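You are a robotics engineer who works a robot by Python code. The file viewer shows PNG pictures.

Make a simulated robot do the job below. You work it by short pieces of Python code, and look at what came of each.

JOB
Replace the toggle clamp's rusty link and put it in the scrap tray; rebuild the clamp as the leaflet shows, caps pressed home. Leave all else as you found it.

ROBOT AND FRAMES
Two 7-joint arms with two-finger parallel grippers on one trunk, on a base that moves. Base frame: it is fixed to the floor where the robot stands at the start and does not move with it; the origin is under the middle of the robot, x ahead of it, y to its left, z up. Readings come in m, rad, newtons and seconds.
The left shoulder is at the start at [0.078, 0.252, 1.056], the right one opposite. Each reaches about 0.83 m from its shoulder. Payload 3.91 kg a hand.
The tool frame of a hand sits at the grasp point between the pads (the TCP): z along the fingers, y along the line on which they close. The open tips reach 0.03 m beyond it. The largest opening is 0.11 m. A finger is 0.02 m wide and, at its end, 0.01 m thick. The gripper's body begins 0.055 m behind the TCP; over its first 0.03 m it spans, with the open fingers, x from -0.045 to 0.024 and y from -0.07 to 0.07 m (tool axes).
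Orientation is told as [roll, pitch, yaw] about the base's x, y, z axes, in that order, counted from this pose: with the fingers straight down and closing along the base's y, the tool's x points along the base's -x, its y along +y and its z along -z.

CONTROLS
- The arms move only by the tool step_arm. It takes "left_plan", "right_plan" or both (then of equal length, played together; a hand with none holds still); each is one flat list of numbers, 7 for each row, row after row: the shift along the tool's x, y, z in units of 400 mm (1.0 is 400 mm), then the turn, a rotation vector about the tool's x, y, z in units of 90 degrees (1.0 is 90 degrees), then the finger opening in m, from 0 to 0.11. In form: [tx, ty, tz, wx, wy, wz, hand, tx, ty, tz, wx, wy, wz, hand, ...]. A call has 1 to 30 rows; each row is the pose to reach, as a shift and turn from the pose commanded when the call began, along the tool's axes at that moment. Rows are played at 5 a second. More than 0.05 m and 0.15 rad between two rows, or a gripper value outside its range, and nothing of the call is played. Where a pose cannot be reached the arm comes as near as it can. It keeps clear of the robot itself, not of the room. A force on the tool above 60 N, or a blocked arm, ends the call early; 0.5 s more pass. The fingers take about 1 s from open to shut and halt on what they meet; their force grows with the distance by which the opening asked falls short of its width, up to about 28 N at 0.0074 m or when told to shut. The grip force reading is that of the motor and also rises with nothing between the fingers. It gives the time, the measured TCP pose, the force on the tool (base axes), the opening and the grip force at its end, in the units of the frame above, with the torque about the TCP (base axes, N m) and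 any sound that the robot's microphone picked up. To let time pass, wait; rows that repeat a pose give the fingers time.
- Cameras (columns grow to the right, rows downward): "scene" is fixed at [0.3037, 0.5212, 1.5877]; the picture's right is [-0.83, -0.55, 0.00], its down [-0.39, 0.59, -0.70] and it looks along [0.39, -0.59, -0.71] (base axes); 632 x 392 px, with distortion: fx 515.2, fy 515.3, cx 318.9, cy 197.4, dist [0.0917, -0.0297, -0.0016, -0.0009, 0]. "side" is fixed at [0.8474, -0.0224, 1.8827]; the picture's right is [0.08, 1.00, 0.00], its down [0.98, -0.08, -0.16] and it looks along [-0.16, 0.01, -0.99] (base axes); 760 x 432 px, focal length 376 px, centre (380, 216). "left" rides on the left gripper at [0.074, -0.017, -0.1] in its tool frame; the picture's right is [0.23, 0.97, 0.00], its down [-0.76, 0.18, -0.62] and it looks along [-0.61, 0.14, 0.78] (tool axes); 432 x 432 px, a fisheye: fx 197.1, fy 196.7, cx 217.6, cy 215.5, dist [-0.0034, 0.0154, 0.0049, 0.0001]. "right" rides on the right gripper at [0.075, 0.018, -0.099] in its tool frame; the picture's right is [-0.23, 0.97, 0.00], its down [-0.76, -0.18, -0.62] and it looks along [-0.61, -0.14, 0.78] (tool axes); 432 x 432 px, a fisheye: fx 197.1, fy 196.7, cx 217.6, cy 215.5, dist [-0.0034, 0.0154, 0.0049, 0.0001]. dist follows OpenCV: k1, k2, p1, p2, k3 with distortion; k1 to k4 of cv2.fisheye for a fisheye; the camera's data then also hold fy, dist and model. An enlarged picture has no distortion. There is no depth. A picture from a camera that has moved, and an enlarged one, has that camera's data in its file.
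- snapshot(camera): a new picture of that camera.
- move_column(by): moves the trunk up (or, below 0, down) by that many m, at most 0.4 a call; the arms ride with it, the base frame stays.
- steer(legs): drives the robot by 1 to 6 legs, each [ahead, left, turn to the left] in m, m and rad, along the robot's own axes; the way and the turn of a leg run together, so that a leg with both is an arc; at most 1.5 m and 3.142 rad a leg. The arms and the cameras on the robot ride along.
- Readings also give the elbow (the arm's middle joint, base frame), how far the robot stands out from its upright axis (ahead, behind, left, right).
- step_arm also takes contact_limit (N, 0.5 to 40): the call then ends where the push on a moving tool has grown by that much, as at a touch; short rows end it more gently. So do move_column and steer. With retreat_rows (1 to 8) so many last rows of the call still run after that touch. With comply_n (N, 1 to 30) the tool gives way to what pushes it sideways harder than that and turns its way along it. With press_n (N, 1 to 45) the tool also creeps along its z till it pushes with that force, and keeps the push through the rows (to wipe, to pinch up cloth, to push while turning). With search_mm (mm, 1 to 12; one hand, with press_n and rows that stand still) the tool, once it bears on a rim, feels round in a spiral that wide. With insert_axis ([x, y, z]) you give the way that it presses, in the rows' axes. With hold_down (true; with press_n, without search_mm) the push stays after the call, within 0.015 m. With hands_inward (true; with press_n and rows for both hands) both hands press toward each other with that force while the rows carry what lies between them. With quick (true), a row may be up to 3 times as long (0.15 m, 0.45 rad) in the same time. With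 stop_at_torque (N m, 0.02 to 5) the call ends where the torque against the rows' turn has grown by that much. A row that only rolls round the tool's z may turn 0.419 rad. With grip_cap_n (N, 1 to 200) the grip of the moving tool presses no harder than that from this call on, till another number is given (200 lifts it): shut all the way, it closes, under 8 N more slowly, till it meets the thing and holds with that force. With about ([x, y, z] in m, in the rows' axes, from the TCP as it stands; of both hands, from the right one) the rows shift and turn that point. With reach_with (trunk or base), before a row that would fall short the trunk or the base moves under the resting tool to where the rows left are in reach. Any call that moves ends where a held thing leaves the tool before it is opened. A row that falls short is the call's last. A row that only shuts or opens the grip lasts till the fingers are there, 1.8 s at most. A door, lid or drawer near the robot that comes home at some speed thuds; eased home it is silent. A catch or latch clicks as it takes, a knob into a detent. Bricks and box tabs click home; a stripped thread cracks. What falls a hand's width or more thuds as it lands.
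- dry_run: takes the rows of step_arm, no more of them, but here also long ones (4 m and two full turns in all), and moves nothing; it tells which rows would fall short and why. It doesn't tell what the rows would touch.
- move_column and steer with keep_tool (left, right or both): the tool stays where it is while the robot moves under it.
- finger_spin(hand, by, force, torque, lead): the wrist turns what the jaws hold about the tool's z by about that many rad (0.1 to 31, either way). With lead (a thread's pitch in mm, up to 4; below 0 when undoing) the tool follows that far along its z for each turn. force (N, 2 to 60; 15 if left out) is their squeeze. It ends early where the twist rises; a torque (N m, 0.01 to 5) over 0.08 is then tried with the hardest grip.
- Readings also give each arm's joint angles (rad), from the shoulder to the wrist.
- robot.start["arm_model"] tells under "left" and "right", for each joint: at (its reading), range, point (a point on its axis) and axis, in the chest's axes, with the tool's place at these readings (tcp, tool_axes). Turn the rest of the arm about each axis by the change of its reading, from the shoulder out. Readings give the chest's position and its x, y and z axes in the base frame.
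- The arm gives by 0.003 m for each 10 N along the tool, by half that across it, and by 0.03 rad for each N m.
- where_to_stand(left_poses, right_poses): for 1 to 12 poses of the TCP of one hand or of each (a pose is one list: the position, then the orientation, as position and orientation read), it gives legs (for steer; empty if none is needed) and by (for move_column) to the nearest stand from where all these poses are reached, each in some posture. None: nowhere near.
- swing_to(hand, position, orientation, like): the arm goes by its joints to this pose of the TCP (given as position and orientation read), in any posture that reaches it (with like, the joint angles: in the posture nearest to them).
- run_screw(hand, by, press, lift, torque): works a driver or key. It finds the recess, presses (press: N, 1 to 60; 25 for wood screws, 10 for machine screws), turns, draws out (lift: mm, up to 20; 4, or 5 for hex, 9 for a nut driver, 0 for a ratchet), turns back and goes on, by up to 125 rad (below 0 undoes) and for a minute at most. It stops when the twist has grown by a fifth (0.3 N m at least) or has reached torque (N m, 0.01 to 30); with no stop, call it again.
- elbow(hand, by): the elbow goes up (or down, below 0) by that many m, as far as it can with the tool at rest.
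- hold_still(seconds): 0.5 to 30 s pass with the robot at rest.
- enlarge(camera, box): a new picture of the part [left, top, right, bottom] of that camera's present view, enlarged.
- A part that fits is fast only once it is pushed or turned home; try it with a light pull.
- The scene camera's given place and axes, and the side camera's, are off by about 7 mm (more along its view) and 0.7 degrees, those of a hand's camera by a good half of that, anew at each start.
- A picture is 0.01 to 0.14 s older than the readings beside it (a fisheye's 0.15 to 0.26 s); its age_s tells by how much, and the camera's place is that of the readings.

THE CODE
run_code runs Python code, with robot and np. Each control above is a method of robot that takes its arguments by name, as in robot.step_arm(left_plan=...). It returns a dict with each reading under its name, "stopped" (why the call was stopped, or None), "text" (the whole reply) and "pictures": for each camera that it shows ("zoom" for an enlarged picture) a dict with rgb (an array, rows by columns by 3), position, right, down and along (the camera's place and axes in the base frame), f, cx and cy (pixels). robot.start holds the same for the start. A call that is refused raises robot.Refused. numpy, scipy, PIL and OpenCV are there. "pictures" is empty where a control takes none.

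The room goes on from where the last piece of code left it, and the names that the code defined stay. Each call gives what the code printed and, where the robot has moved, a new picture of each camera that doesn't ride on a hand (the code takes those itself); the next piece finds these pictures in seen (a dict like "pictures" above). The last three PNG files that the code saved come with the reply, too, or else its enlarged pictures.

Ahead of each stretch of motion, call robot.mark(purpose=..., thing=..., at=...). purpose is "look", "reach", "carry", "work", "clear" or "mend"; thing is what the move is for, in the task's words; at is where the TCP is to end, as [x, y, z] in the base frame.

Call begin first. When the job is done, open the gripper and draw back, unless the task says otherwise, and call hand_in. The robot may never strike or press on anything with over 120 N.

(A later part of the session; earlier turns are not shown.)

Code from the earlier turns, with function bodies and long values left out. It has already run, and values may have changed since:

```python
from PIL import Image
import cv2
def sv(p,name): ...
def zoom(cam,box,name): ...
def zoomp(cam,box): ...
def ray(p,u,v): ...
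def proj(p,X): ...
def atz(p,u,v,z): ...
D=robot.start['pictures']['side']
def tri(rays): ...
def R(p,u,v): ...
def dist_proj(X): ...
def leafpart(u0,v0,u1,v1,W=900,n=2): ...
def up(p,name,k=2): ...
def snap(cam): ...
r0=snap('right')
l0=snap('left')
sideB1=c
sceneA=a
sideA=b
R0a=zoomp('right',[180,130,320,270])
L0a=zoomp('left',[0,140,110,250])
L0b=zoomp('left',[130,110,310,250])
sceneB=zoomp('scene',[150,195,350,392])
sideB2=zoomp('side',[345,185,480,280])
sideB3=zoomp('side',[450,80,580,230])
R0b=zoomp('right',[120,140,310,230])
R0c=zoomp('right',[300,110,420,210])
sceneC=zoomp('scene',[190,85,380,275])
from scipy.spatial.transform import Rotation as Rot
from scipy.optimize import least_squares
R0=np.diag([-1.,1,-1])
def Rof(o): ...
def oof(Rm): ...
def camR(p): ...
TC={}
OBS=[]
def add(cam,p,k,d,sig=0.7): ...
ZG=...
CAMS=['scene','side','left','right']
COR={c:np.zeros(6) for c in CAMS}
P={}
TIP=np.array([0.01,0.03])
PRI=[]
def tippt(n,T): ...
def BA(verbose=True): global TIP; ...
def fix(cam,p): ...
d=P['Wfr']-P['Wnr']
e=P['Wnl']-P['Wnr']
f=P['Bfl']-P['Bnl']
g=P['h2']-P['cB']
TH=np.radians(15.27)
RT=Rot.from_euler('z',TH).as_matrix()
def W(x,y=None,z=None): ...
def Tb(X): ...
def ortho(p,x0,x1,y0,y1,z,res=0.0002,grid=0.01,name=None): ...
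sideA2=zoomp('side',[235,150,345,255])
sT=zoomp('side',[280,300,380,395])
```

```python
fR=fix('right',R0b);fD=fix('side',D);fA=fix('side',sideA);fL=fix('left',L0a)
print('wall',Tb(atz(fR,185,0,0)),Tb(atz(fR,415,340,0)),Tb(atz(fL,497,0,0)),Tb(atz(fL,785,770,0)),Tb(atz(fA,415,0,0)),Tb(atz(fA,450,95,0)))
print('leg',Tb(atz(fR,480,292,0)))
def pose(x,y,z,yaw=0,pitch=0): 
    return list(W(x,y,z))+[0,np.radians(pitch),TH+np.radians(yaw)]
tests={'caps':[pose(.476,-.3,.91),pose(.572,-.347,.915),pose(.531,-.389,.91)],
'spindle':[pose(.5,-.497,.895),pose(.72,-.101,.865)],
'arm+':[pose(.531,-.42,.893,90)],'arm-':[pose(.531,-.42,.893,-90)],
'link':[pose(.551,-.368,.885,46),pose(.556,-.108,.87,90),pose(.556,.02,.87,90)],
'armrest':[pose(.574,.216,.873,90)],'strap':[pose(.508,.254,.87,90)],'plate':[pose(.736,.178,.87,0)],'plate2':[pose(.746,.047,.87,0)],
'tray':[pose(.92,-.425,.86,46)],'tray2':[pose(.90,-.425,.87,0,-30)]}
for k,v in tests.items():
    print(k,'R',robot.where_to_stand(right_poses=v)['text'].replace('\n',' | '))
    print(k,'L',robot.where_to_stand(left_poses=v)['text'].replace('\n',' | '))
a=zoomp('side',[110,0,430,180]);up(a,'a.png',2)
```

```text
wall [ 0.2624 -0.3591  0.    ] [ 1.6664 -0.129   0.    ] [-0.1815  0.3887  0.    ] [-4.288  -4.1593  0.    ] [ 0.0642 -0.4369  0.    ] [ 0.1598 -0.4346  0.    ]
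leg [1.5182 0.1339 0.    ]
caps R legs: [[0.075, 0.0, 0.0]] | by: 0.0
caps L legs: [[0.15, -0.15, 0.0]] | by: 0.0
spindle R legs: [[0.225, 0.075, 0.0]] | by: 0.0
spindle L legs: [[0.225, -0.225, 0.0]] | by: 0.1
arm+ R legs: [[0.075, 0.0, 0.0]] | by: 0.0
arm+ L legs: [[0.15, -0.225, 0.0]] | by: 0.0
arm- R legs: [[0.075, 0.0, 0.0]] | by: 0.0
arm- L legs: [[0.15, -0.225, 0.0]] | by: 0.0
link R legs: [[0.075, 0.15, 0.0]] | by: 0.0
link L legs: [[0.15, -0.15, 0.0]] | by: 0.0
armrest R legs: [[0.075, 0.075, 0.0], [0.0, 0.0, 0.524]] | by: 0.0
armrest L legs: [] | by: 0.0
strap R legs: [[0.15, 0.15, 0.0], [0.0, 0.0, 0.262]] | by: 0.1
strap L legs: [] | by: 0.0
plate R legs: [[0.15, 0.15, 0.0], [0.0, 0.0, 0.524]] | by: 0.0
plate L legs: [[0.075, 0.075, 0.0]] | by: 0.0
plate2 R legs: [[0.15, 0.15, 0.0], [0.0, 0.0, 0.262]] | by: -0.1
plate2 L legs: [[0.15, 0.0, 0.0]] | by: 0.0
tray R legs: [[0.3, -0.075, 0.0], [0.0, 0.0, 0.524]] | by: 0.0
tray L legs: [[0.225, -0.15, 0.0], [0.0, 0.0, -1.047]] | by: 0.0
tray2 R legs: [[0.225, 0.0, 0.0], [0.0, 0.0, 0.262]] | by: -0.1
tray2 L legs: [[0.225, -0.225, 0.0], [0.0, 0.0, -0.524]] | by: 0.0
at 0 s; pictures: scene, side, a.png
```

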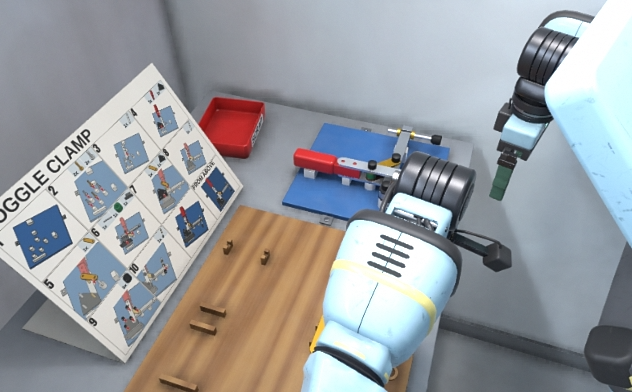

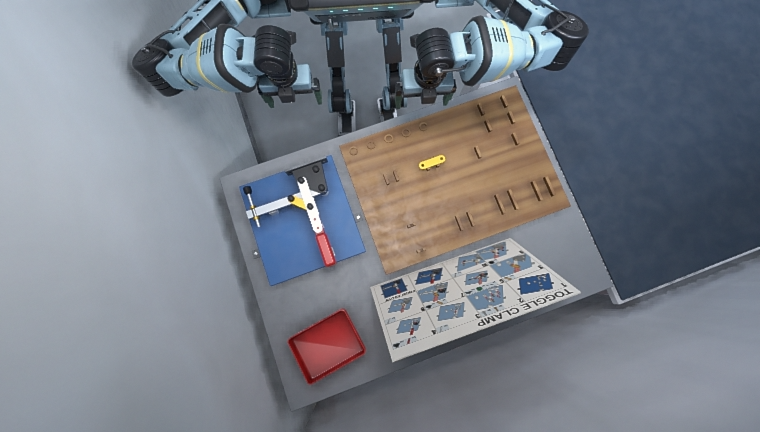

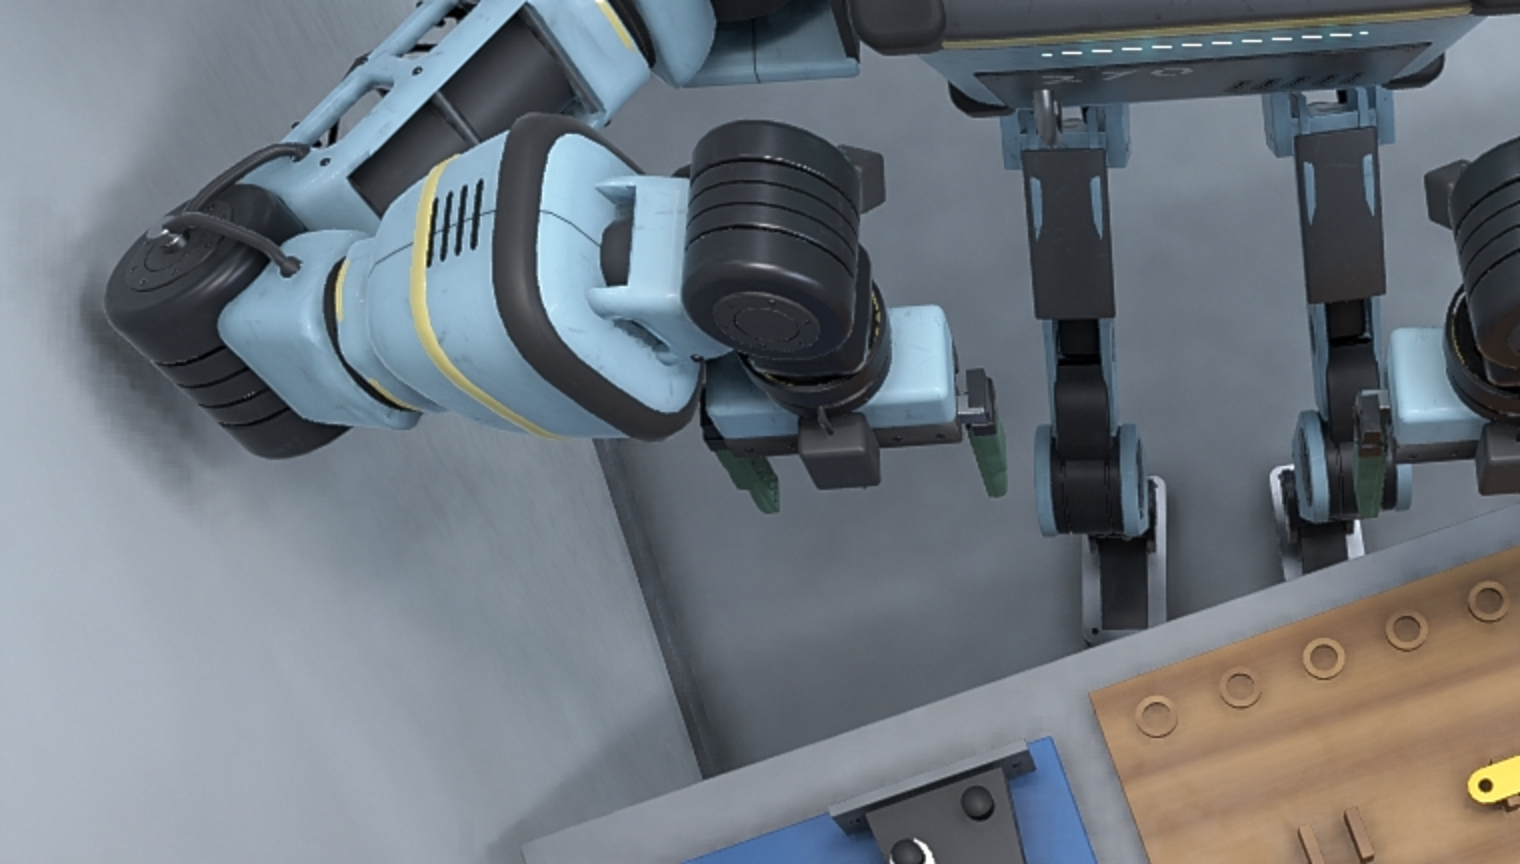

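```python
print('wall',Tb(atz(fR,185/3,0,0)),Tb(atz(fR,415/3,340/3,0)),Tb(atz(fL,497/3,0,0)),Tb(atz(fL,785/3,770/3,0)),Tb(atz(fA,415/2,0,0)),Tb(atz(fA,450/2,95/2,0)))
print('leg',Tb(atz(fR,480/3,292/3,0)),Tb(atz(fix('right',R0c),447/3,685/3,0)))
fa=fix('side',a)
print('elbow edge',Tb(atz(fa,105/2,300/2,1.12)),'toe',Tb(atz(fa,1090/2,640/2,0.0)),atz(fa,1090/2,640/2,0.0),'table corner',Tb(atz(fa,521/2,845/2,0.818)))
fc=fix('right',R0c)
print('knee',tri([R(fa,1090/2,525/2),R(fL,900/3,335/3)]))
AM=robot.start['arm_model']
def fk(h,q):
    m=AM[h];Rm=np.eye(3);t=np.zeros(3);pts=[]
    for i in range(7):
        p=np.array(m['point'][i]);pts.append(Rm@p+t)
        Ri=Rot.from_rotvec(np.array(m['axis'][i])*(q[i]-m['at'][i])).as_matrix()
        t=t+Rm@(p-Ri@p);Rm=Rm@Ri
    return Rm@np.array(m['tcp'])+t,Rm@np.array(m['tool_axes']).T,np.array(pts)
Cp=np.array(robot.start['chest position']);CR=np.array(robot.start['chest axes']).T
t,Rm,pts=fk('right',AM['right']['at']);print(CR@t+Cp,CR@Rm,pts@CR.T+Cp,np.linalg.norm(np.diff(pts,axis=0),axis=1))
allR=[pose(.476,-.3,.91),pose(.572,-.347,.96),pose(.531,-.43,.96,90),pose(.551,-.368,.885,46),pose(.556,-.108,.9,90),pose(.556,.02,.9,90)]
print(robot.where_to_stand(right_poses=allR)['text'])
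print(robot.where_to_stand(right_poses=allR+[pose(.91,-.425,.87,46)])['text'])
print(robot.where_to_stand(right_poses=allR+[pose(.90,-.425,.87,0,-30)])['text'])
print(robot.where_to_stand(left_poses=allR)['text'])
```

```text
wall [ 0.1259 -0.6098  0.    ] [ 0.4122 -0.6018  0.    ] [-0.2247 -0.5961  0.    ] [ 0.4067 -0.5964  0.    ] [ 0.0005 -0.6134  0.    ] [ 0.0487 -0.6116  0.    ]
leg [ 0.407  -0.5275  0.    ] [0.4261 0.3268 0.    ]
elbow edge [ 0.1879 -0.5915  1.12  ] toe [ 0.0403 -0.1755  0.    ] [ 0.0851 -0.1587  0.    ] table corner [ 0.3833 -0.5765  0.818 ]
knee (array([ 0.1555, -0.1173,  0.4214]), [0.005306803674886169, 0.005306803674886271])
[ 0.388  -0.1922  1.0161] [[-1.0001  0.0001 -0.    ]
 [ 0.0001  1.      0.0001]
 [-0.      0.     -1.0001]] [[ 0.078  -0.1836  1.0556]
 [ 0.078  -0.2536  1.0556]
 [ 0.1483 -0.3243  1.0603]
 [ 0.3306 -0.4703  1.0853]
 [ 0.3679 -0.3858  1.1302]
 [ 0.388  -0.1922  1.2061]
 [ 0.3881 -0.1922  1.1511]] [0.07   0.0998 0.2349 0.1027 0.2089 0.055 ]
legs: [[0.075, 0.15, 0.0]]
by: 0.0
legs: None
by: None
legs: [[0.15, 0.075, 0.0], [0.0, 0.0, 0.262]]
by: -0.1
legs: [[0.15, -0.225, 0.0]]
by: 0.0
at 0 s; pictures: scene, side
```

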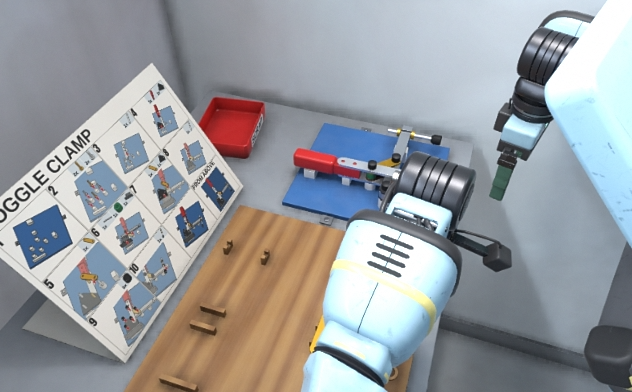

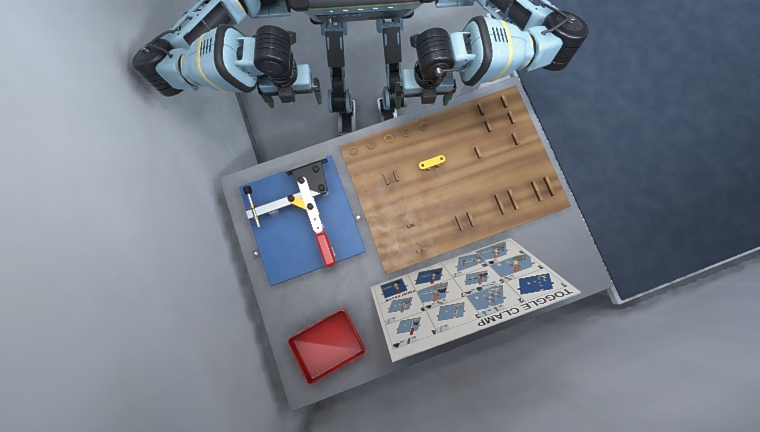

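```python
def Rtab(yaw,pitch=0,roll=0,lean=None):
    M=RT@Rot.from_euler('z',np.radians(yaw)).as_matrix()@R0
    if lean is not None: # (direction deg in table frame, angle deg): fingers lean toward that direction
        a=np.radians(lean[0]);ax=W(np.sin(a),-np.cos(a),0);M=Rot.from_rotvec(ax*np.radians(lean[1])).as_matrix()@M
    return M
def ik(h,q,t,Rm,Cp,CR):
    lo,hi=np.array(AM[h]['range']).T;q=np.array(q,float);tt=CR.T@(t-Cp);RR=CR.T@Rm
    def err(q):
        a,b,_=fk(h,q);return np.concatenate([tt-a,0.3*Rot.from_matrix(RR@b.T).as_rotvec()])
    for it in range(12):
        e=err(q)
        if np.linalg.norm(e)<1e-4:break
        J=np.stack([(e-err(q+1e-5*np.eye(7)[i]))/1e-5 for i in range(7)],1)
        q=np.clip(q+J.T@np.linalg.solve(J@J.T+1e-4*np.eye(6),e),lo,hi)
    return q,np.linalg.norm(err(q)),CR@fk(h,q)[2][3]+Cp
CR0=Rot.from_matrix(CR).as_matrix()
for phi,b in ((15,(0.073,0.068)),(0,(0.137,0.0955))):
    Rb=Rot.from_euler('z',TH+np.radians(phi)).as_matrix();Cp1=W(b[0],b[1],0)+Rb@np.array([0.0565,-0.0035,1.0664]);CR1=Rb@CR0
    q=np.array(AM['right']['at']);cur=np.r_[Tb(CR1@fk('right',q)[0]+Cp1),phi,0]
    print('phi',phi)
    for n,g in [('spindle',(.5,-.497,.89,-180,0)),('cradle',(.724,-.101,.86,-180,0)),('capA',(.476,-.3,.907,-180,0)),('capE',(.572,-.347,.91,-180,0)),('board',(.64,-.1,.853,-180,0)),('link',(.551,-.368,.9,-134,0)),('rest',(.556,-.108,.87,-90,0)),('arm',(.531,-.41,.89,-90,0)),('tray',(.89,-.40,.87,-100,35)),('new',(.556,.02,.87,-90,0))]:
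        g=np.array(g)
        for s in np.linspace(0,1,15)[1:]:
            c=cur+(g-cur)*s;q,e,el=ik('right',q,W(c[:3]),Rtab(c[3],lean=(-15,c[4])),Cp1,CR1)
        cur=g;print(n,q.round(2),round(e,4),Tb(el).round(3))
```

```text
phi 15
spindle [ 1.97  1.98 -1.4   1.8  -1.5   1.57  0.08] 0.0 [ 0.191 -0.493  1.079]
cradle [ 2.01  0.84 -1.38  1.46 -1.67  1.65  0.87] 0.0 [ 0.504 -0.316  1.029]
capA [ 2.01  1.85 -1.31  2.35 -1.45  1.64  0.77] 0.0 [ 0.236 -0.493  1.072]
capE [ 1.99  1.66 -1.3   1.95 -1.51  1.68  0.56] 0.0001 [ 0.297 -0.482  1.064]
board [ 1.96  0.99 -1.37  1.85 -1.66  1.64  1.1 ] 0.0 [ 0.475 -0.36   1.024]
link [ 1.97  1.75 -1.32  1.98 -1.51  1.64 -0.3 ] 0.0 [ 0.268 -0.489  1.068]
rest [ 1.96  1.13 -1.35  2.18 -1.6   1.66 -0.27] 0.0 [ 0.446 -0.395  1.032]
arm [ 1.94  1.86 -1.35  1.96 -1.51  1.58 -1.2 ] 0.0 [ 0.234 -0.493  1.075]
tray [ 1.97  0.99 -1.32  0.8  -1.93  1.   -1.28] 0.0001 [ 0.476 -0.36   1.027]
new [ 1.98  0.73 -1.36  2.03 -1.64  1.71 -0.03] 0.0 [ 0.518 -0.283  1.018]
phi 0
spindle [ 1.96  1.72 -1.34  1.8  -1.53  1.61  0.09] 0.0 [ 0.192 -0.493  1.066]
cradle [ 2.02  0.57 -1.39  1.46 -1.69  1.67  0.87] 0.0 [ 0.504 -0.316  1.024]
capA [ 2.    1.58 -1.27  2.35 -1.46  1.68  0.78] 0.0 [ 0.238 -0.493  1.061]
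capE [ 2.    1.39 -1.28  1.95 -1.54  1.72  0.56] 0.0001 [ 0.299 -0.482  1.052]
board [ 1.96  0.73 -1.38  1.85 -1.68  1.68  1.1 ] 0.0 [ 0.475 -0.359  1.014]
link [ 1.98  1.48 -1.3   1.99 -1.54  1.68 -0.3 ] 0.0 [ 0.269 -0.489  1.054]
rest [ 1.98  0.86 -1.37  2.18 -1.61  1.7  -0.27] 0.0 [ 0.446 -0.394  1.023]
arm [ 1.95  1.59 -1.31  1.96 -1.54  1.64 -1.2 ] 0.0 [ 0.235 -0.493  1.059]
tray [ 1.98  0.73 -1.3   0.8  -1.98  1.03 -1.29] 0.0001 [ 0.476 -0.359  1.021]
new [ 1.95  0.46 -1.35  2.03 -1.67  1.77 -0.03] 0.0 [ 0.517 -0.281  1.003]
at 0 s; pictures: none, as the robot has not moved
```

```python
robot.mark(purpose='reach',thing='toggle clamp',at=list(W(0.493,-0.018,1.018)))
st=robot.steer(legs=[[0.072,0.070,0.529]])
print(st['text'])
print(Tb(st['right_position']),Tb(st['right_elbow']),Tb(st['left_position']))
```

```text
time_s: 2.0
left_position: [0.3442, 0.4025, 1.0116]
left_orientation: [-0.002, 0.001, 0.526]
left_force: [0.5, 0.5, 0.2]
left_ft_torque: [0.01, 0.01, 0.0]
left_width: 0.1102
left_finger_force: 0.0
left_joint angles: [2.358, 0.623, -1.353, 2.047, 1.894, -1.787, 1.48]
left_elbow: [0.147, 0.6296, 1.124]
right_position: [0.4821, 0.1142, 1.0175]
right_orientation: [-0.001, 0.0, 0.524]
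right_force: [0.0, -1.0, -0.7]
right_ft_torque: [0.04, -0.01, 0.0]
right_width: 0.1097
right_finger_force: 0.1
right_joint angles: [2.206, 0.787, -1.122, 2.18, -1.232, 1.943, -1.674]
right_elbow: [0.5708, -0.1568, 1.0876]
trunk travel left (down, up): [-0.319, 0.196]
robot x, y, heading: [0.0538, 0.0874, 0.529]
stands out: [0.461, 0.313, 0.49, 0.544]
chest position: [0.1052, 0.1137, 1.0675]
chest axes: [[0.7292, 0.4224, -0.5384], [-0.5009, 0.8655, 0.0006], [0.4663, 0.2692, 0.8427]]
[ 0.4952 -0.0168  1.0175] [ 0.5094 -0.3016  1.0876] [0.4381 0.2976 1.0116]
at 2 s; pictures: scene, side
```

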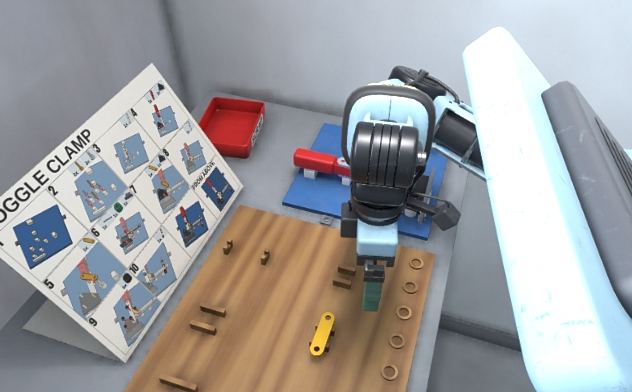

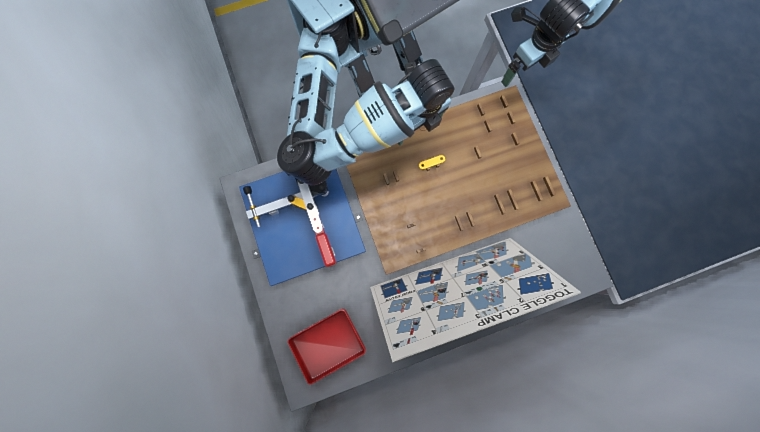

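```python
def hz(box,name=None,k=3,cam='right'):
    p=zoomp(cam,box)
    if name:up(p,name,k)
    return p
def fishpx(X,p,cam='right'):
    q=fix(cam,p);d=camR(q).T@(np.asarray(X)-q['position']);r=np.hypot(d[0],d[1]);t=np.arctan2(r,d[2])
    td=t*(1-0.0034*t**2+0.0154*t**4+0.0049*t**6);return np.array([217.6+197.1*td*d[0]/r,215.5+196.7*td*d[1]/r])
def over(cam,p,name,k=3,pts=None,lines=()):
    im=np.array(Image.fromarray(p['rgb']).resize((p['rgb'].shape[1]*k,p['rgb'].shape[0]*k),Image.BICUBIC));q=fix(cam,p);out={}
    for n,X in (P if pts is None else pts).items():
        if (X-q['position'])@q['along']<=0:continue
        u,v=proj(q,X)*k
        if 0<u<im.shape[1] and 0<v<im.shape[0]:
            cv2.circle(im,(int(u),int(v)),2,(255,0,255),-1);cv2.putText(im,n,(int(u)+14,int(v)-14),0,0.5,(255,0,255),1);out[n]=(round(u),round(v))
    for L in lines:
        cv2.polylines(im,[((proj(q,L)*k-0.5)*16).astype(np.int32)],False,(0,255,0),1,cv2.LINE_AA,4)
    Image.fromarray(im).save(name);return out
def tcchk(p,st,h='right'):
    Rt=Rof(st[h+'_orientation']);t=np.array(st[h+'_position'])
    print('tc',Rt.T@(p['position']-t),Rot.from_matrix(Rt.T@camR(p)@TC[h][0].T).as_rotvec())
r1=snap('right');tcchk(r1,st);l1=snap('left');tcchk(l1,st,'left')
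R1a=hz([120,90,330,250]);print(over('right',R1a,'a.png'))
sceneD=zoomp('scene',[295,245,440,392]);print(over('scene',sceneD,'b.png',2))
up(r1,'c.png',2)
```

```text
tc [ 0.076   0.0163 -0.0998] [ 0.0001 -0.0023 -0.0003]
tc [ 0.0745 -0.0181 -0.1013] [-0.0017  0.0006  0.0009]
{'Bfl': (59, 1059), 'Wfr': (181, 1167), 'bolt': (10, 869), 'g1': (678, 1120), 'g2': (756, 1122), 'g3': (973, 1112), 'k1l': (395, 1053), 'k1r': (354, 1052), 'k2l': (412, 1167), 'k2r': (376, 1166), 'n1': (607, 726), 'n2': (791, 730), 'r2': (158, 255), 'r3': (379, 262), 'r4': (599, 269), 'r5': (818, 276)}
{'Wnr': (996, 47), 'k1l': (76, 63), 'k1r': (95, 26), 'n1': (423, 386), 'n2': (363, 551), 'r1': (895, 92), 'r2': (863, 218), 'r3': (828, 356), 'r4': (791, 505), 'r5': (750, 668)}
at 2 s; pictures: a.png, b.png, c.png
```

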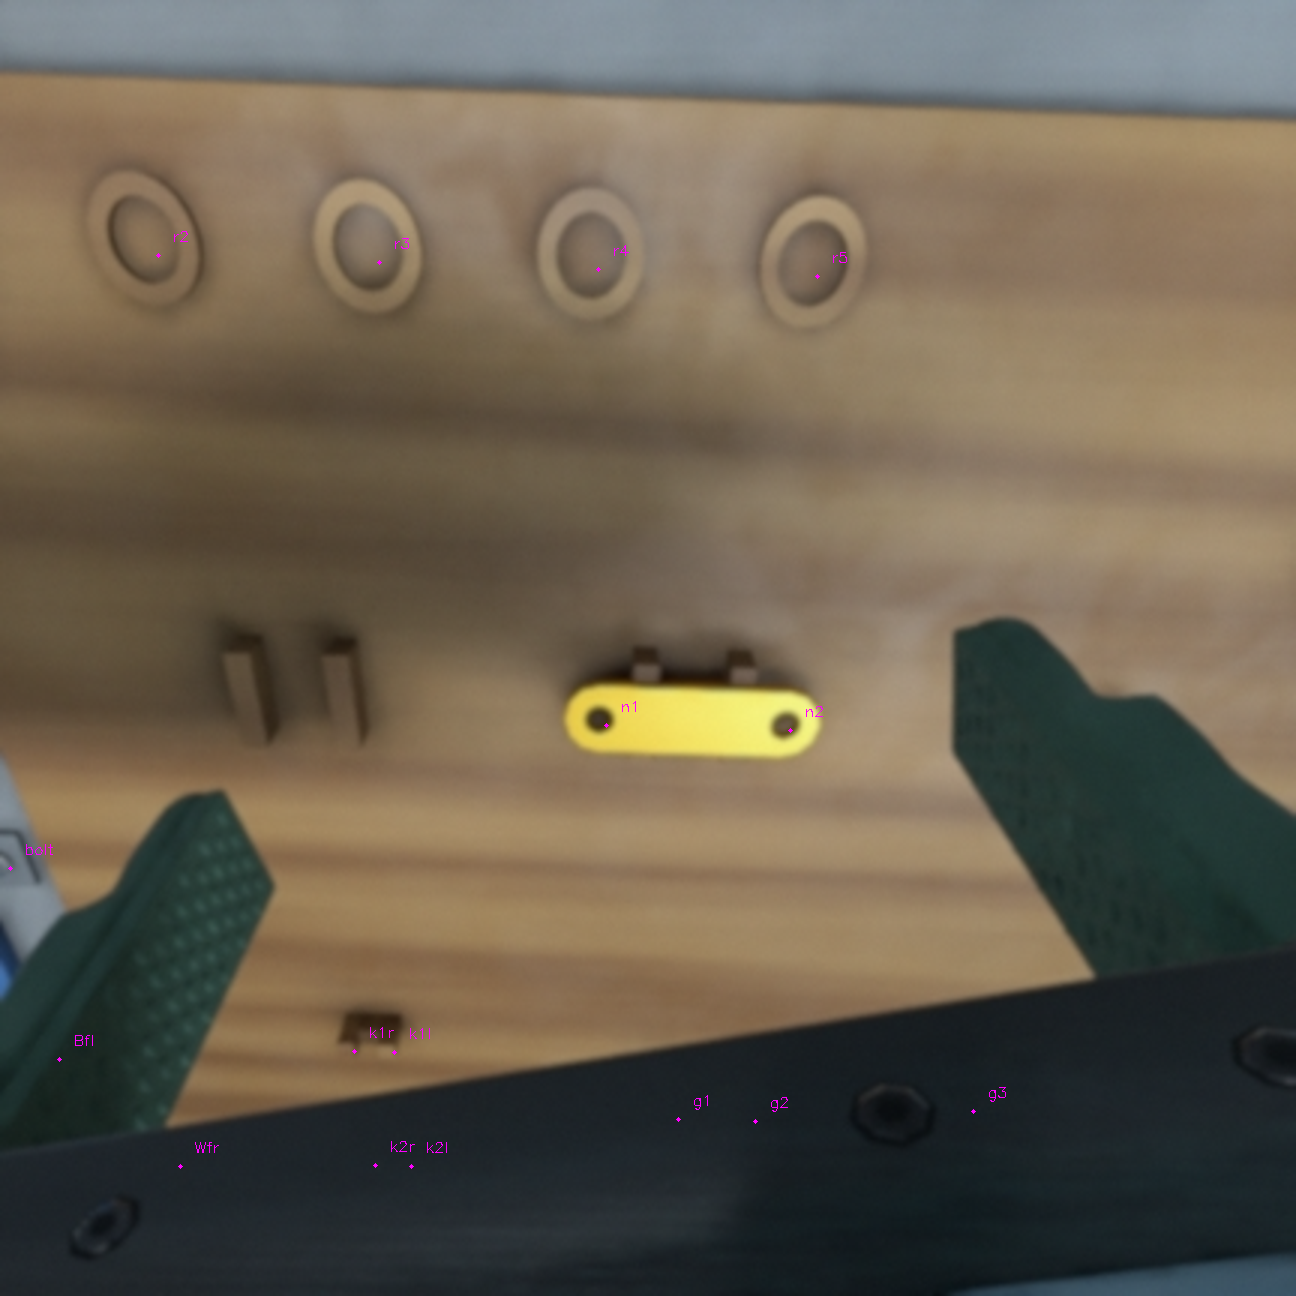

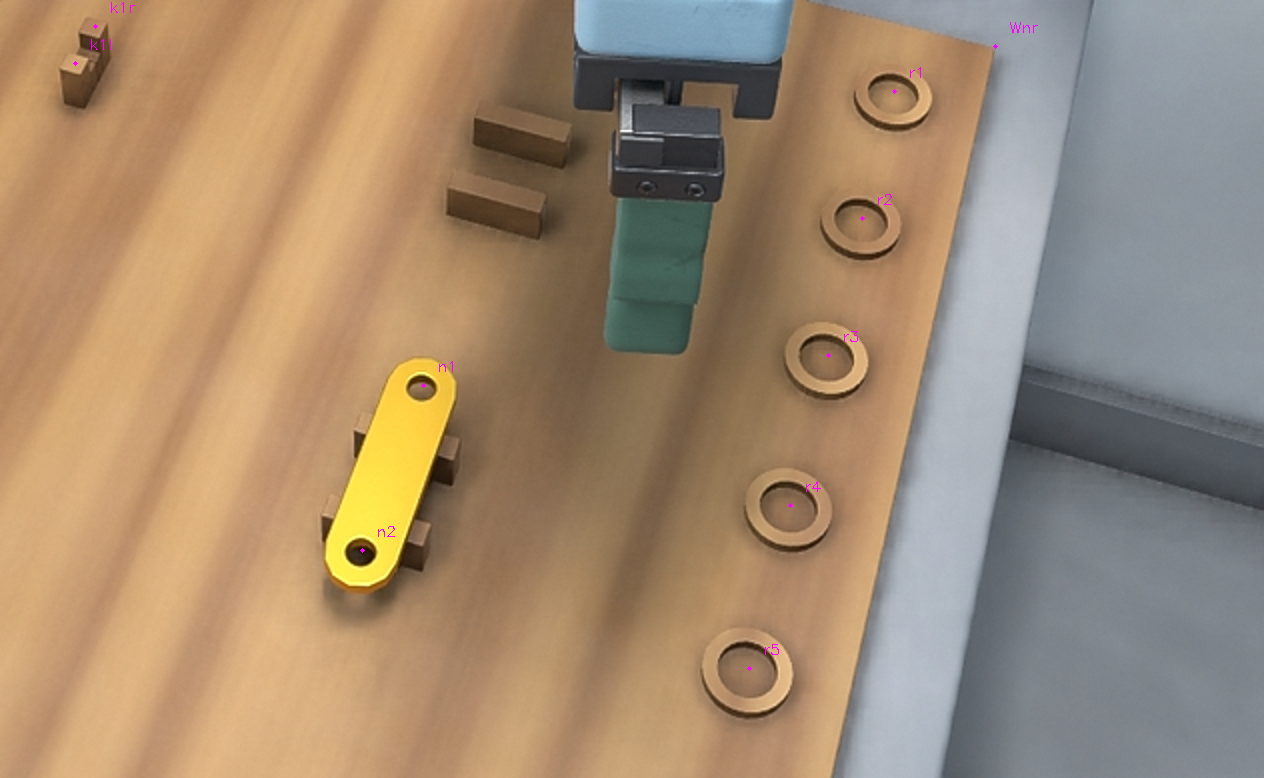

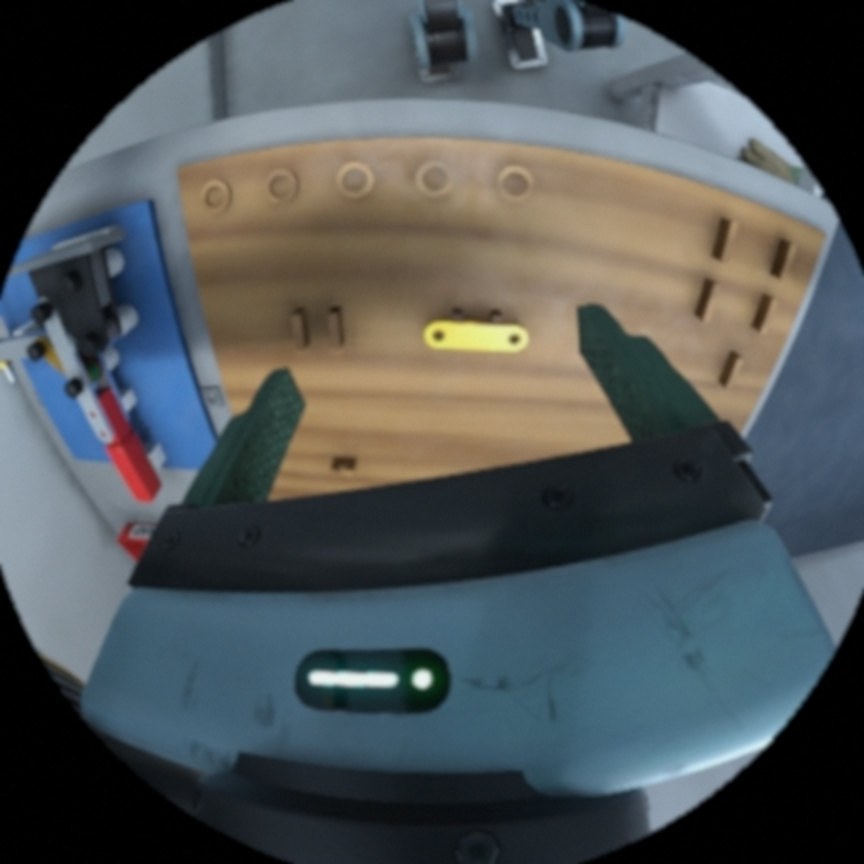

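```python
for (a,b,s) in ((r0,l0,robot.start),(r1,l1,st)):
    print('cam rel',camR(a).T@(b['position']-a['position']),Rot.from_matrix(camR(a).T@camR(b)).as_rotvec())
    Ra=Rof(s['right_orientation']);print('tcp rel',Ra.T@(np.array(s['left_position'])-s['right_position']),np.linalg.norm(np.array(s['left_position'])-s['right_position']))
for a,b in((r0,r1),(l0,l1)):
    dR=camR(b)@camR(a).T;print(Rot.from_matrix(dR).as_rotvec(),b['position']-dR@a['position'])
for i in range(3):
    s=robot.snapshot(camera='right');print(s['text'][:300],s.keys());print(s['pictures']['right']['position'],s['pictures']['right']['along'])
print(R1a['position'],R1a['along'])
```

```text
cam rel [ 0.2828 -0.0343 -0.0206] [ 0.0006  0.2858 -0.361 ]
tcp rel [-0.0242  0.3194  0.0072] 0.320426060113718
cam rel [ 0.2828 -0.0327 -0.0205] [ 0.0036  0.2851 -0.3588]
tcp rel [-0.0249  0.3186  0.0056] 0.3196374665148002
[ 0.0003 -0.0013  0.5253] [ 0.0512  0.0844 -0.0002]
[0.0002 0.0018 0.5231] [0.0487 0.0845 0.0016]
taken dict_keys(['stopped', 'text', 'taken', 'pictures'])
[0.4081 0.0904 1.1173] [ 0.597   0.1827 -0.7812]
taken dict_keys(['stopped', 'text', 'taken', 'pictures'])
[0.4081 0.0904 1.1173] [ 0.597   0.1827 -0.7812]
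taken dict_keys(['stopped', 'text', 'taken', 'pictures'])
[0.4081 0.0904 1.1173] [ 0.597   0.1827 -0.7812]
[0.4081 0.0904 1.1173] [ 0.597   0.1827 -0.7812]
at 2 s; pictures: none, as the robot has not moved
```

```python
from scipy.spatial.transform import Slerp
from scipy.ndimage import gaussian_filter1d, gaussian_filter, map_coordinates
# state vector in table frame: x,y,ztip,yaw(deg),lean(deg),opening
LEANDIR=-20
def s2pose(s):
    Rm=Rtab(s[3],lean=(LEANDIR,s[4]));return W(s[:3])-0.03*Rm[:,2],Rm
cur=np.r_[Tb(st['right_position'])-[0,0,0.03],np.degrees(0.524-TH),0,0.11]
def mkrows(states):
    t0,Ra=s2pose(cur);rows=[]
    for s in states:
        t,Rm=s2pose(s);rows+=list(Ra.T@(t-t0)/0.4)+list(Rot.from_matrix(Ra.T@Rm).as_rotvec()/(np.pi/2))+[float(np.clip(s[5],0,0.11))]
    return [float(v) for v in rows]
def S_(x=None,y=None,z=None,yaw=None,o=None,lean=None,base=None):
    s=np.array(cur if base is None else base,float)
    for i,v in enumerate((x,y,z,yaw,lean,o)):
        if v is not None:s[i]=v
    return s
def path(wps,step=0.04,rot=7.8,blend=0.012):
    K=np.array([cur]+list(wps));d=np.diff(K,axis=0)
    c=np.maximum.reduce([np.linalg.norm(d[:,:3],axis=1)/step,np.hypot(d[:,3],d[:,4])/rot,np.abs(d[:,5])/0.025,np.full(len(d),1e-3)])
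    u=np.r_[0,np.cumsum(c)];N=2000;uu=np.linspace(0,u[-1],N)
    Q=np.stack([np.interp(uu,u,K[:,i]) for i in range(6)],1)
    if len(wps)>1 and blend:
        Qp=np.concatenate([2*Q[0]-Q[:0:-1],Q,2*Q[-1]-Q[-2::-1]]);Q=gaussian_filter1d(Qp,min(blend/step/u[-1]*N,N/5),axis=0)[N-1:2*N-1]
    n=1
    while True:
        v=np.minimum(1,np.minimum(np.arange(1,n+1),np.arange(n,0,-1))*0.4-0.1)
        if v.sum()>=u[-1]:break
        n+=1
    tt=np.cumsum(v)/v.sum()*u[-1];out=np.stack([np.interp(tt,uu,Q[:,i]) for i in range(6)],1);out[-1]=K[-1];return out
LOG=[]
def meas(r):
    Rm=Rof(r['right_orientation']);return Tb(np.array(r['right_position'])+0.03*Rm[:,2]),Rm
def play(states,**kw):
    global cur,st
    states=[np.array(s,float) for s in states]
    while states:
        part,states=states[:30],states[30:]
        st=robot.step_arm(right_plan=mkrows(part),**kw);m,Rm=meas(st);cur=part[-1].copy()
        dr=np.degrees(Tb(Rot.from_matrix(Rm@s2pose(cur)[1].T).as_rotvec()))
        print('t%.1f'%st['time_s'],'cmd',cur.round(4),'err mm',((m-cur[:3])*1e3).round(1),'deg',dr.round(2),'F',Tb(st['right_force']).round(1),'T',Tb(st['right_ft_torque']).round(2),'w',st['right_width'],st['right_finger_force'],'elb',Tb(st['right_elbow']).round(3))
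        extra=[l for l in st['text'].split('\n') if not l.startswith(('left_','right_','time_s','trunk','robot x','stands','chest'))]
        if extra:print('   ',extra)
        LOG.append((cur.copy(),m,dr,st['stopped']))
        if st['stopped'] or 'press_n' in kw or 'comply_n' in kw:
            cur[:3]=m
            if st['stopped']:print('STOPPED',st['stopped']);break
    return st
def go(*wps,step=0.04,blend=0.012,**kw): return play(path(wps,step=step,blend=blend),**kw)
def dry(*wps): print(robot.dry_run(right_plan=mkrows(wps))['text'])
def mark(p,thing,s): robot.mark(purpose=p,thing=thing,at=[float(v) for v in s2pose(s)[0]])
dry(S_(.53,-.33,.95,-90,.06),S_(.5,-.497,.9,-180,.03),S_(.5,-.497,.86,-180,.03),S_(.724,-.101,.9,-180),S_(.724,-.101,.83,-180),S_(.476,-.3,.92,-180),S_(.476,-.3,.876,-180),S_(.53,-.41,.86,-90),S_(.55,-.368,.92,-134),S_(.91,-.41,.89,-110,lean=35),S_(.91,-.41,.835,-110,lean=35))
```

```text
right hand would fall short: row 2, 3, 4, 5, 6, 7, 8 (row 2: joint 7 at its end (1 is at the shoulder); short by 0.107 m and 2.845 rad; another posture of the arm reaches the last pose; with reach_with the robot looks for a place from which the rows are in reach)
at 2 s; pictures: scene, side
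```

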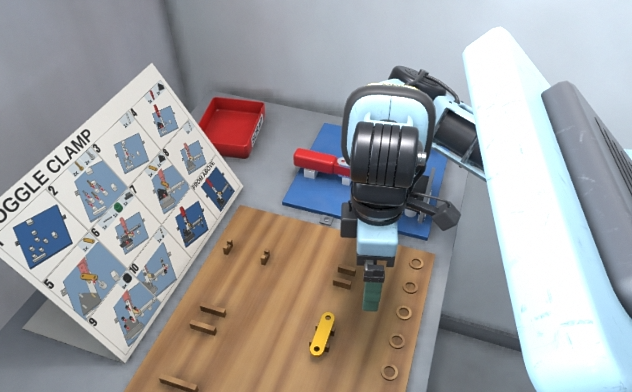

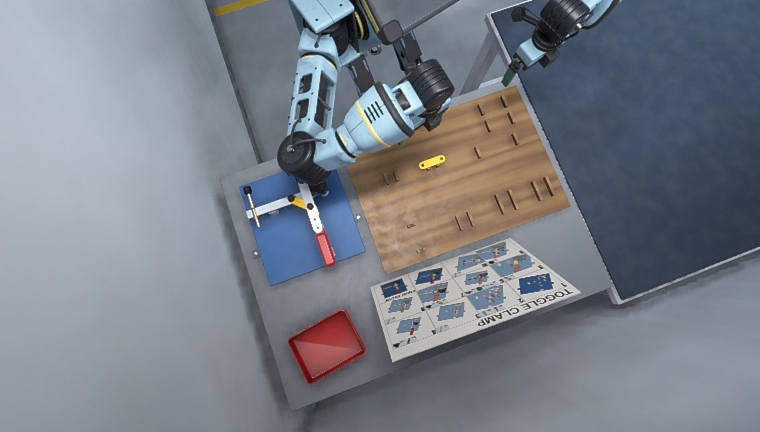

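```python
mark('reach','spindle',S_(.5,-.497,.86,-180))
go(S_(.53,-.37,.945,-110,.05));print(st['right_joint angles'])
r2=snap('right');tcchk(r2,st);st2=st
R2a=hz([140,90,320,250]);print(over('right',R2a,'a.png'))
up(r2,'b.png',2)
```

```text
t6.0 cmd [   0.53    -0.37     0.945 -110.       0.       0.05 ] err mm [0.1 2.  0.2] deg [ 0.09 -0.09  0.02] F [-0.9 -1.2  0.5] T [ 0.03 -0.01  0.02] w 0.051 0.0 elb [ 0.265 -0.487  1.054]
    ["right joints allow a turn about the tool's z of: [3.665, -2.269]"]
[2.292, 1.756, -1.354, 1.991, -1.443, 1.913, -0.71]
tc [ 0.0725  0.0191 -0.1001] [ 0.0008 -0.0005  0.0013]
{'Bnr': (549, 1139), 'Ffr': (248, 876), 'Fnr': (222, 890), 'af': (903, 1073), 'an': (823, 1108), 'cB': (265, 637), 'cC': (251, 201), 'cD': (591, 710), 'cE': (678, 339), 'h1': (901, 162), 'h2': (1083, 28)}
at 6 s; pictures: scene, side, a.png, b.png
```

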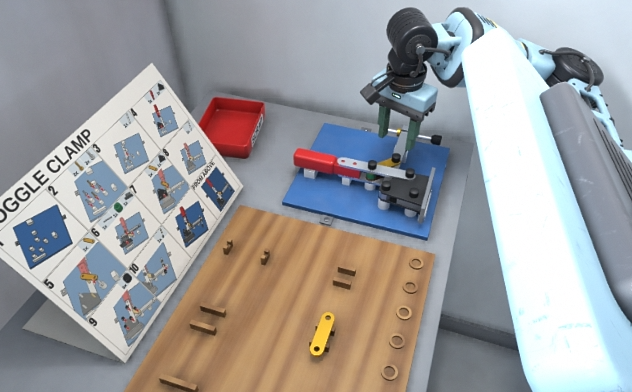

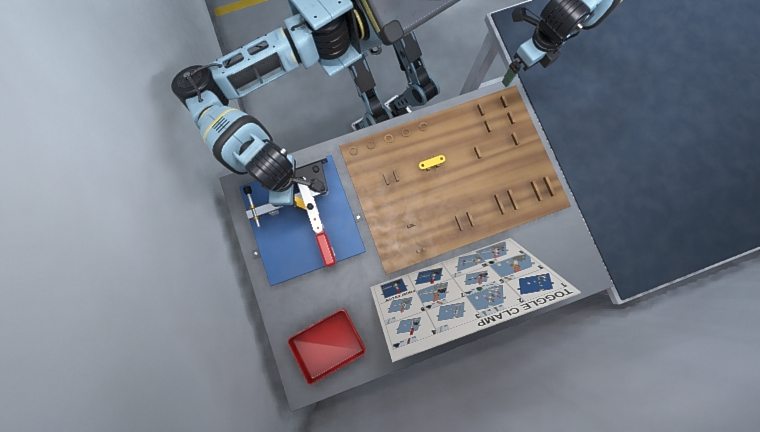

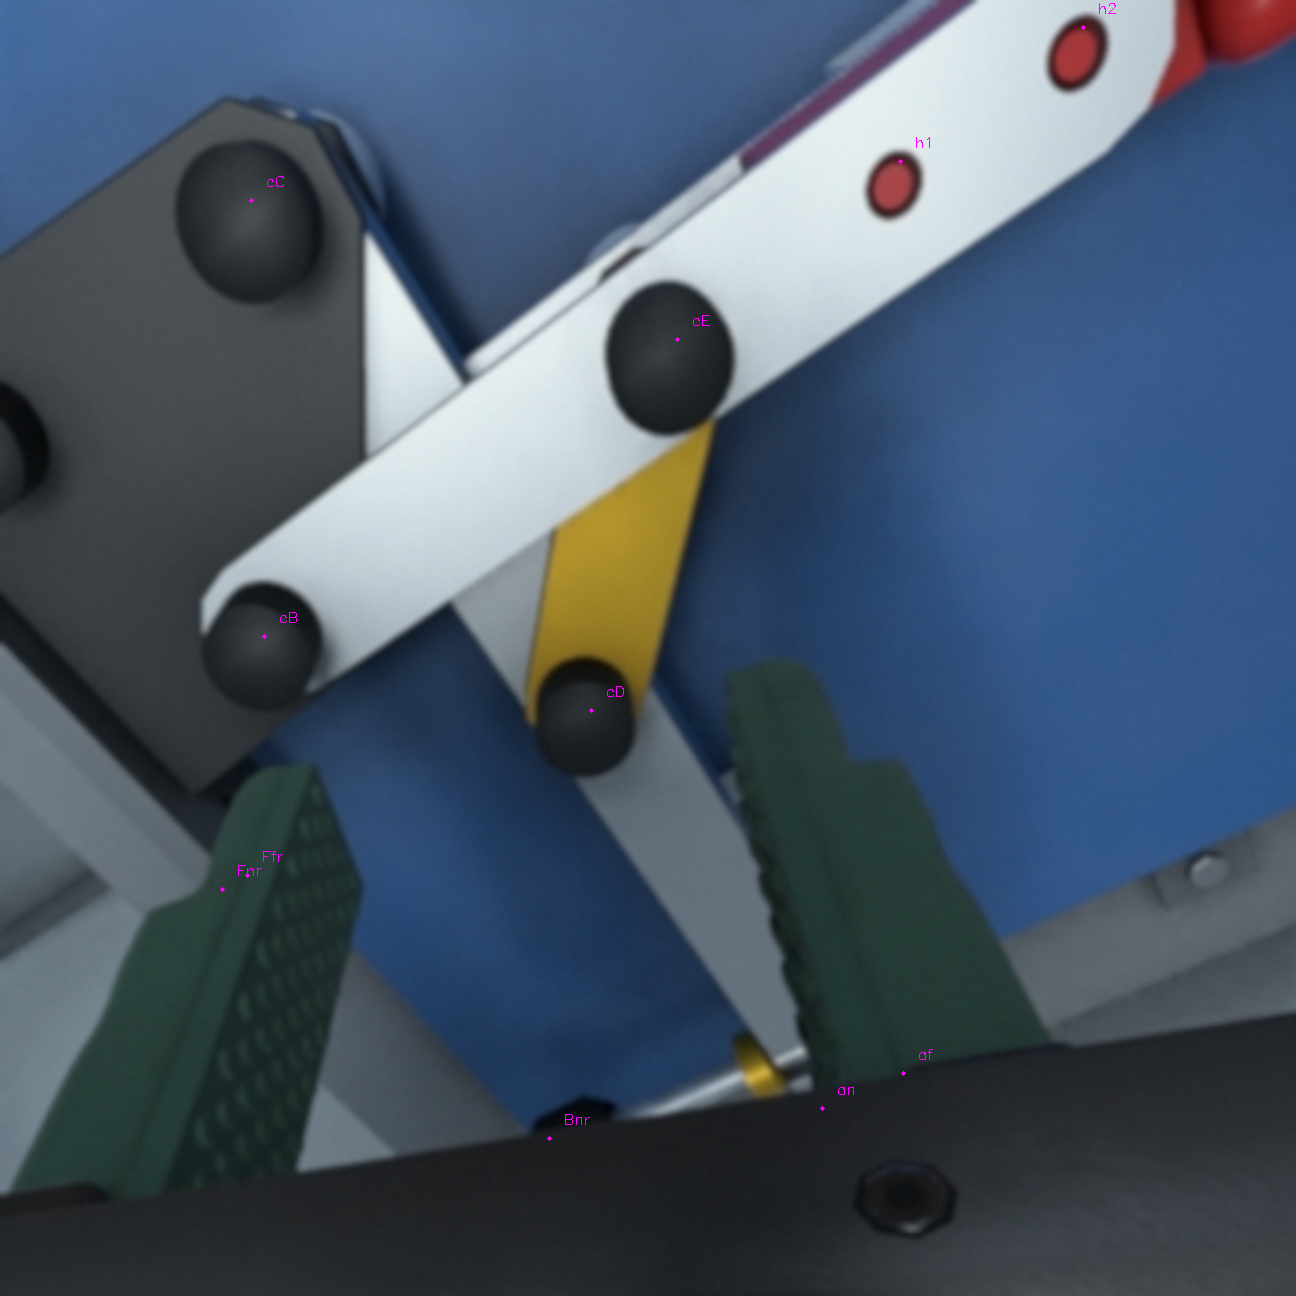

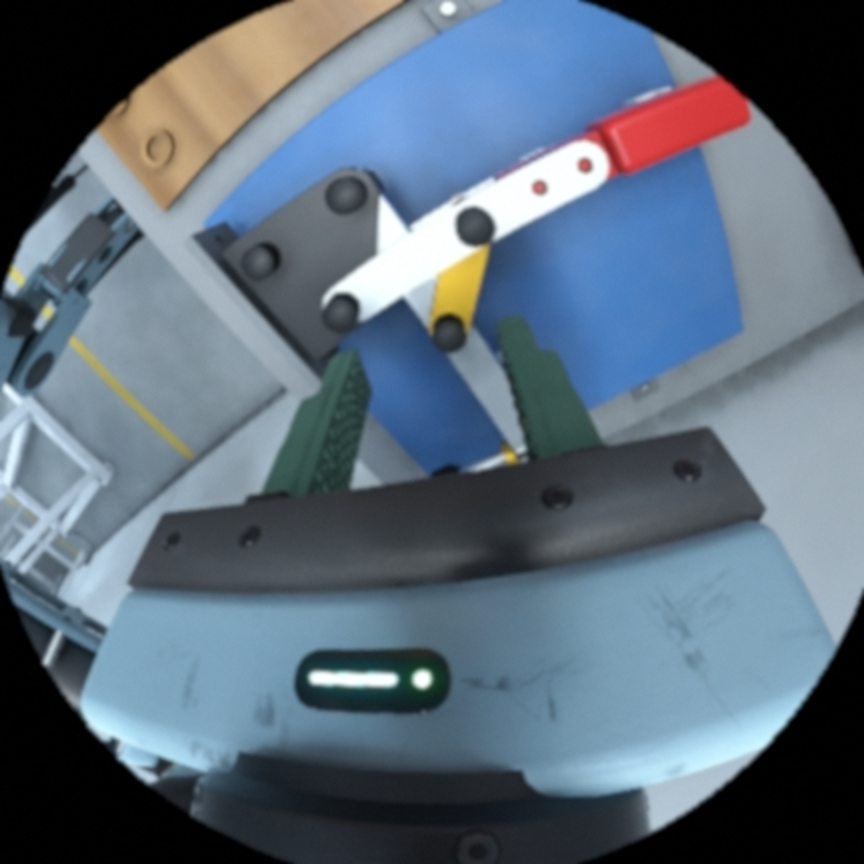

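```python
TC['right']=(TC['right'][0],np.array([0.075,0.018,-0.0995]))
def setpose(p,s,view):
    t,Rm=s2pose(s);Rc=Rm@TC['right'][0];p['pos_read']=p.get('pos_read',p['position']);p['position']=t+Rm@TC['right'][1];p['right'],p['down'],p['along']=Rc.T;p['view']=view;p['s']=np.array(s);return p
def hz(box,name=None,k=3):
    p=setpose(zoomp('right',box),cur,len(LOG))
    if name:up(p,name,k)
    return p
setpose(R2a,cur,1);setpose(R1a,[0.4952,-0.0168,0.9875,np.degrees(0.524-TH),0,0.11],0)
print(R2a['pos_read']-R2a['position'],R1a['pos_read']-R1a['position'])
R2b=hz([95,60,215,180]);print(over('right',R2b,'a.png'))
sceneE=zoomp('scene',[345,115,445,178]);print(over('scene',sceneE,'b.png',2))
sceneF=zoomp('scene',[345,165,445,230]);print(over('scene',sceneF,'c.png',2))
```

```text
[ 0.0003 -0.0008  0.001 ] [-0.0001 -0.0019  0.0003]
{'Bnl': (318, 660), 'Ffl': (256, 701), 'Fnl': (229, 733), 'Wnr': (75, 547), 'cA': (606, 886), 'cB': (942, 1117), 'cC': (927, 618)}
{'Ffr': (1092, 637), 'Fnr': (1131, 647), 'af': (735, 127), 'an': (851, 150), 'cB': (821, 691), 'cD': (648, 503), 'cE': (352, 589), 'h1': (136, 598)}
{'Ffl': (946, 509), 'Ffr': (1076, 20), 'Fnl': (986, 518), 'Fnr': (1115, 30), 'cA': (865, 305), 'cB': (815, 72), 'cC': (531, 222)}
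at 6 s; pictures: a.png, b.png, c.png
```

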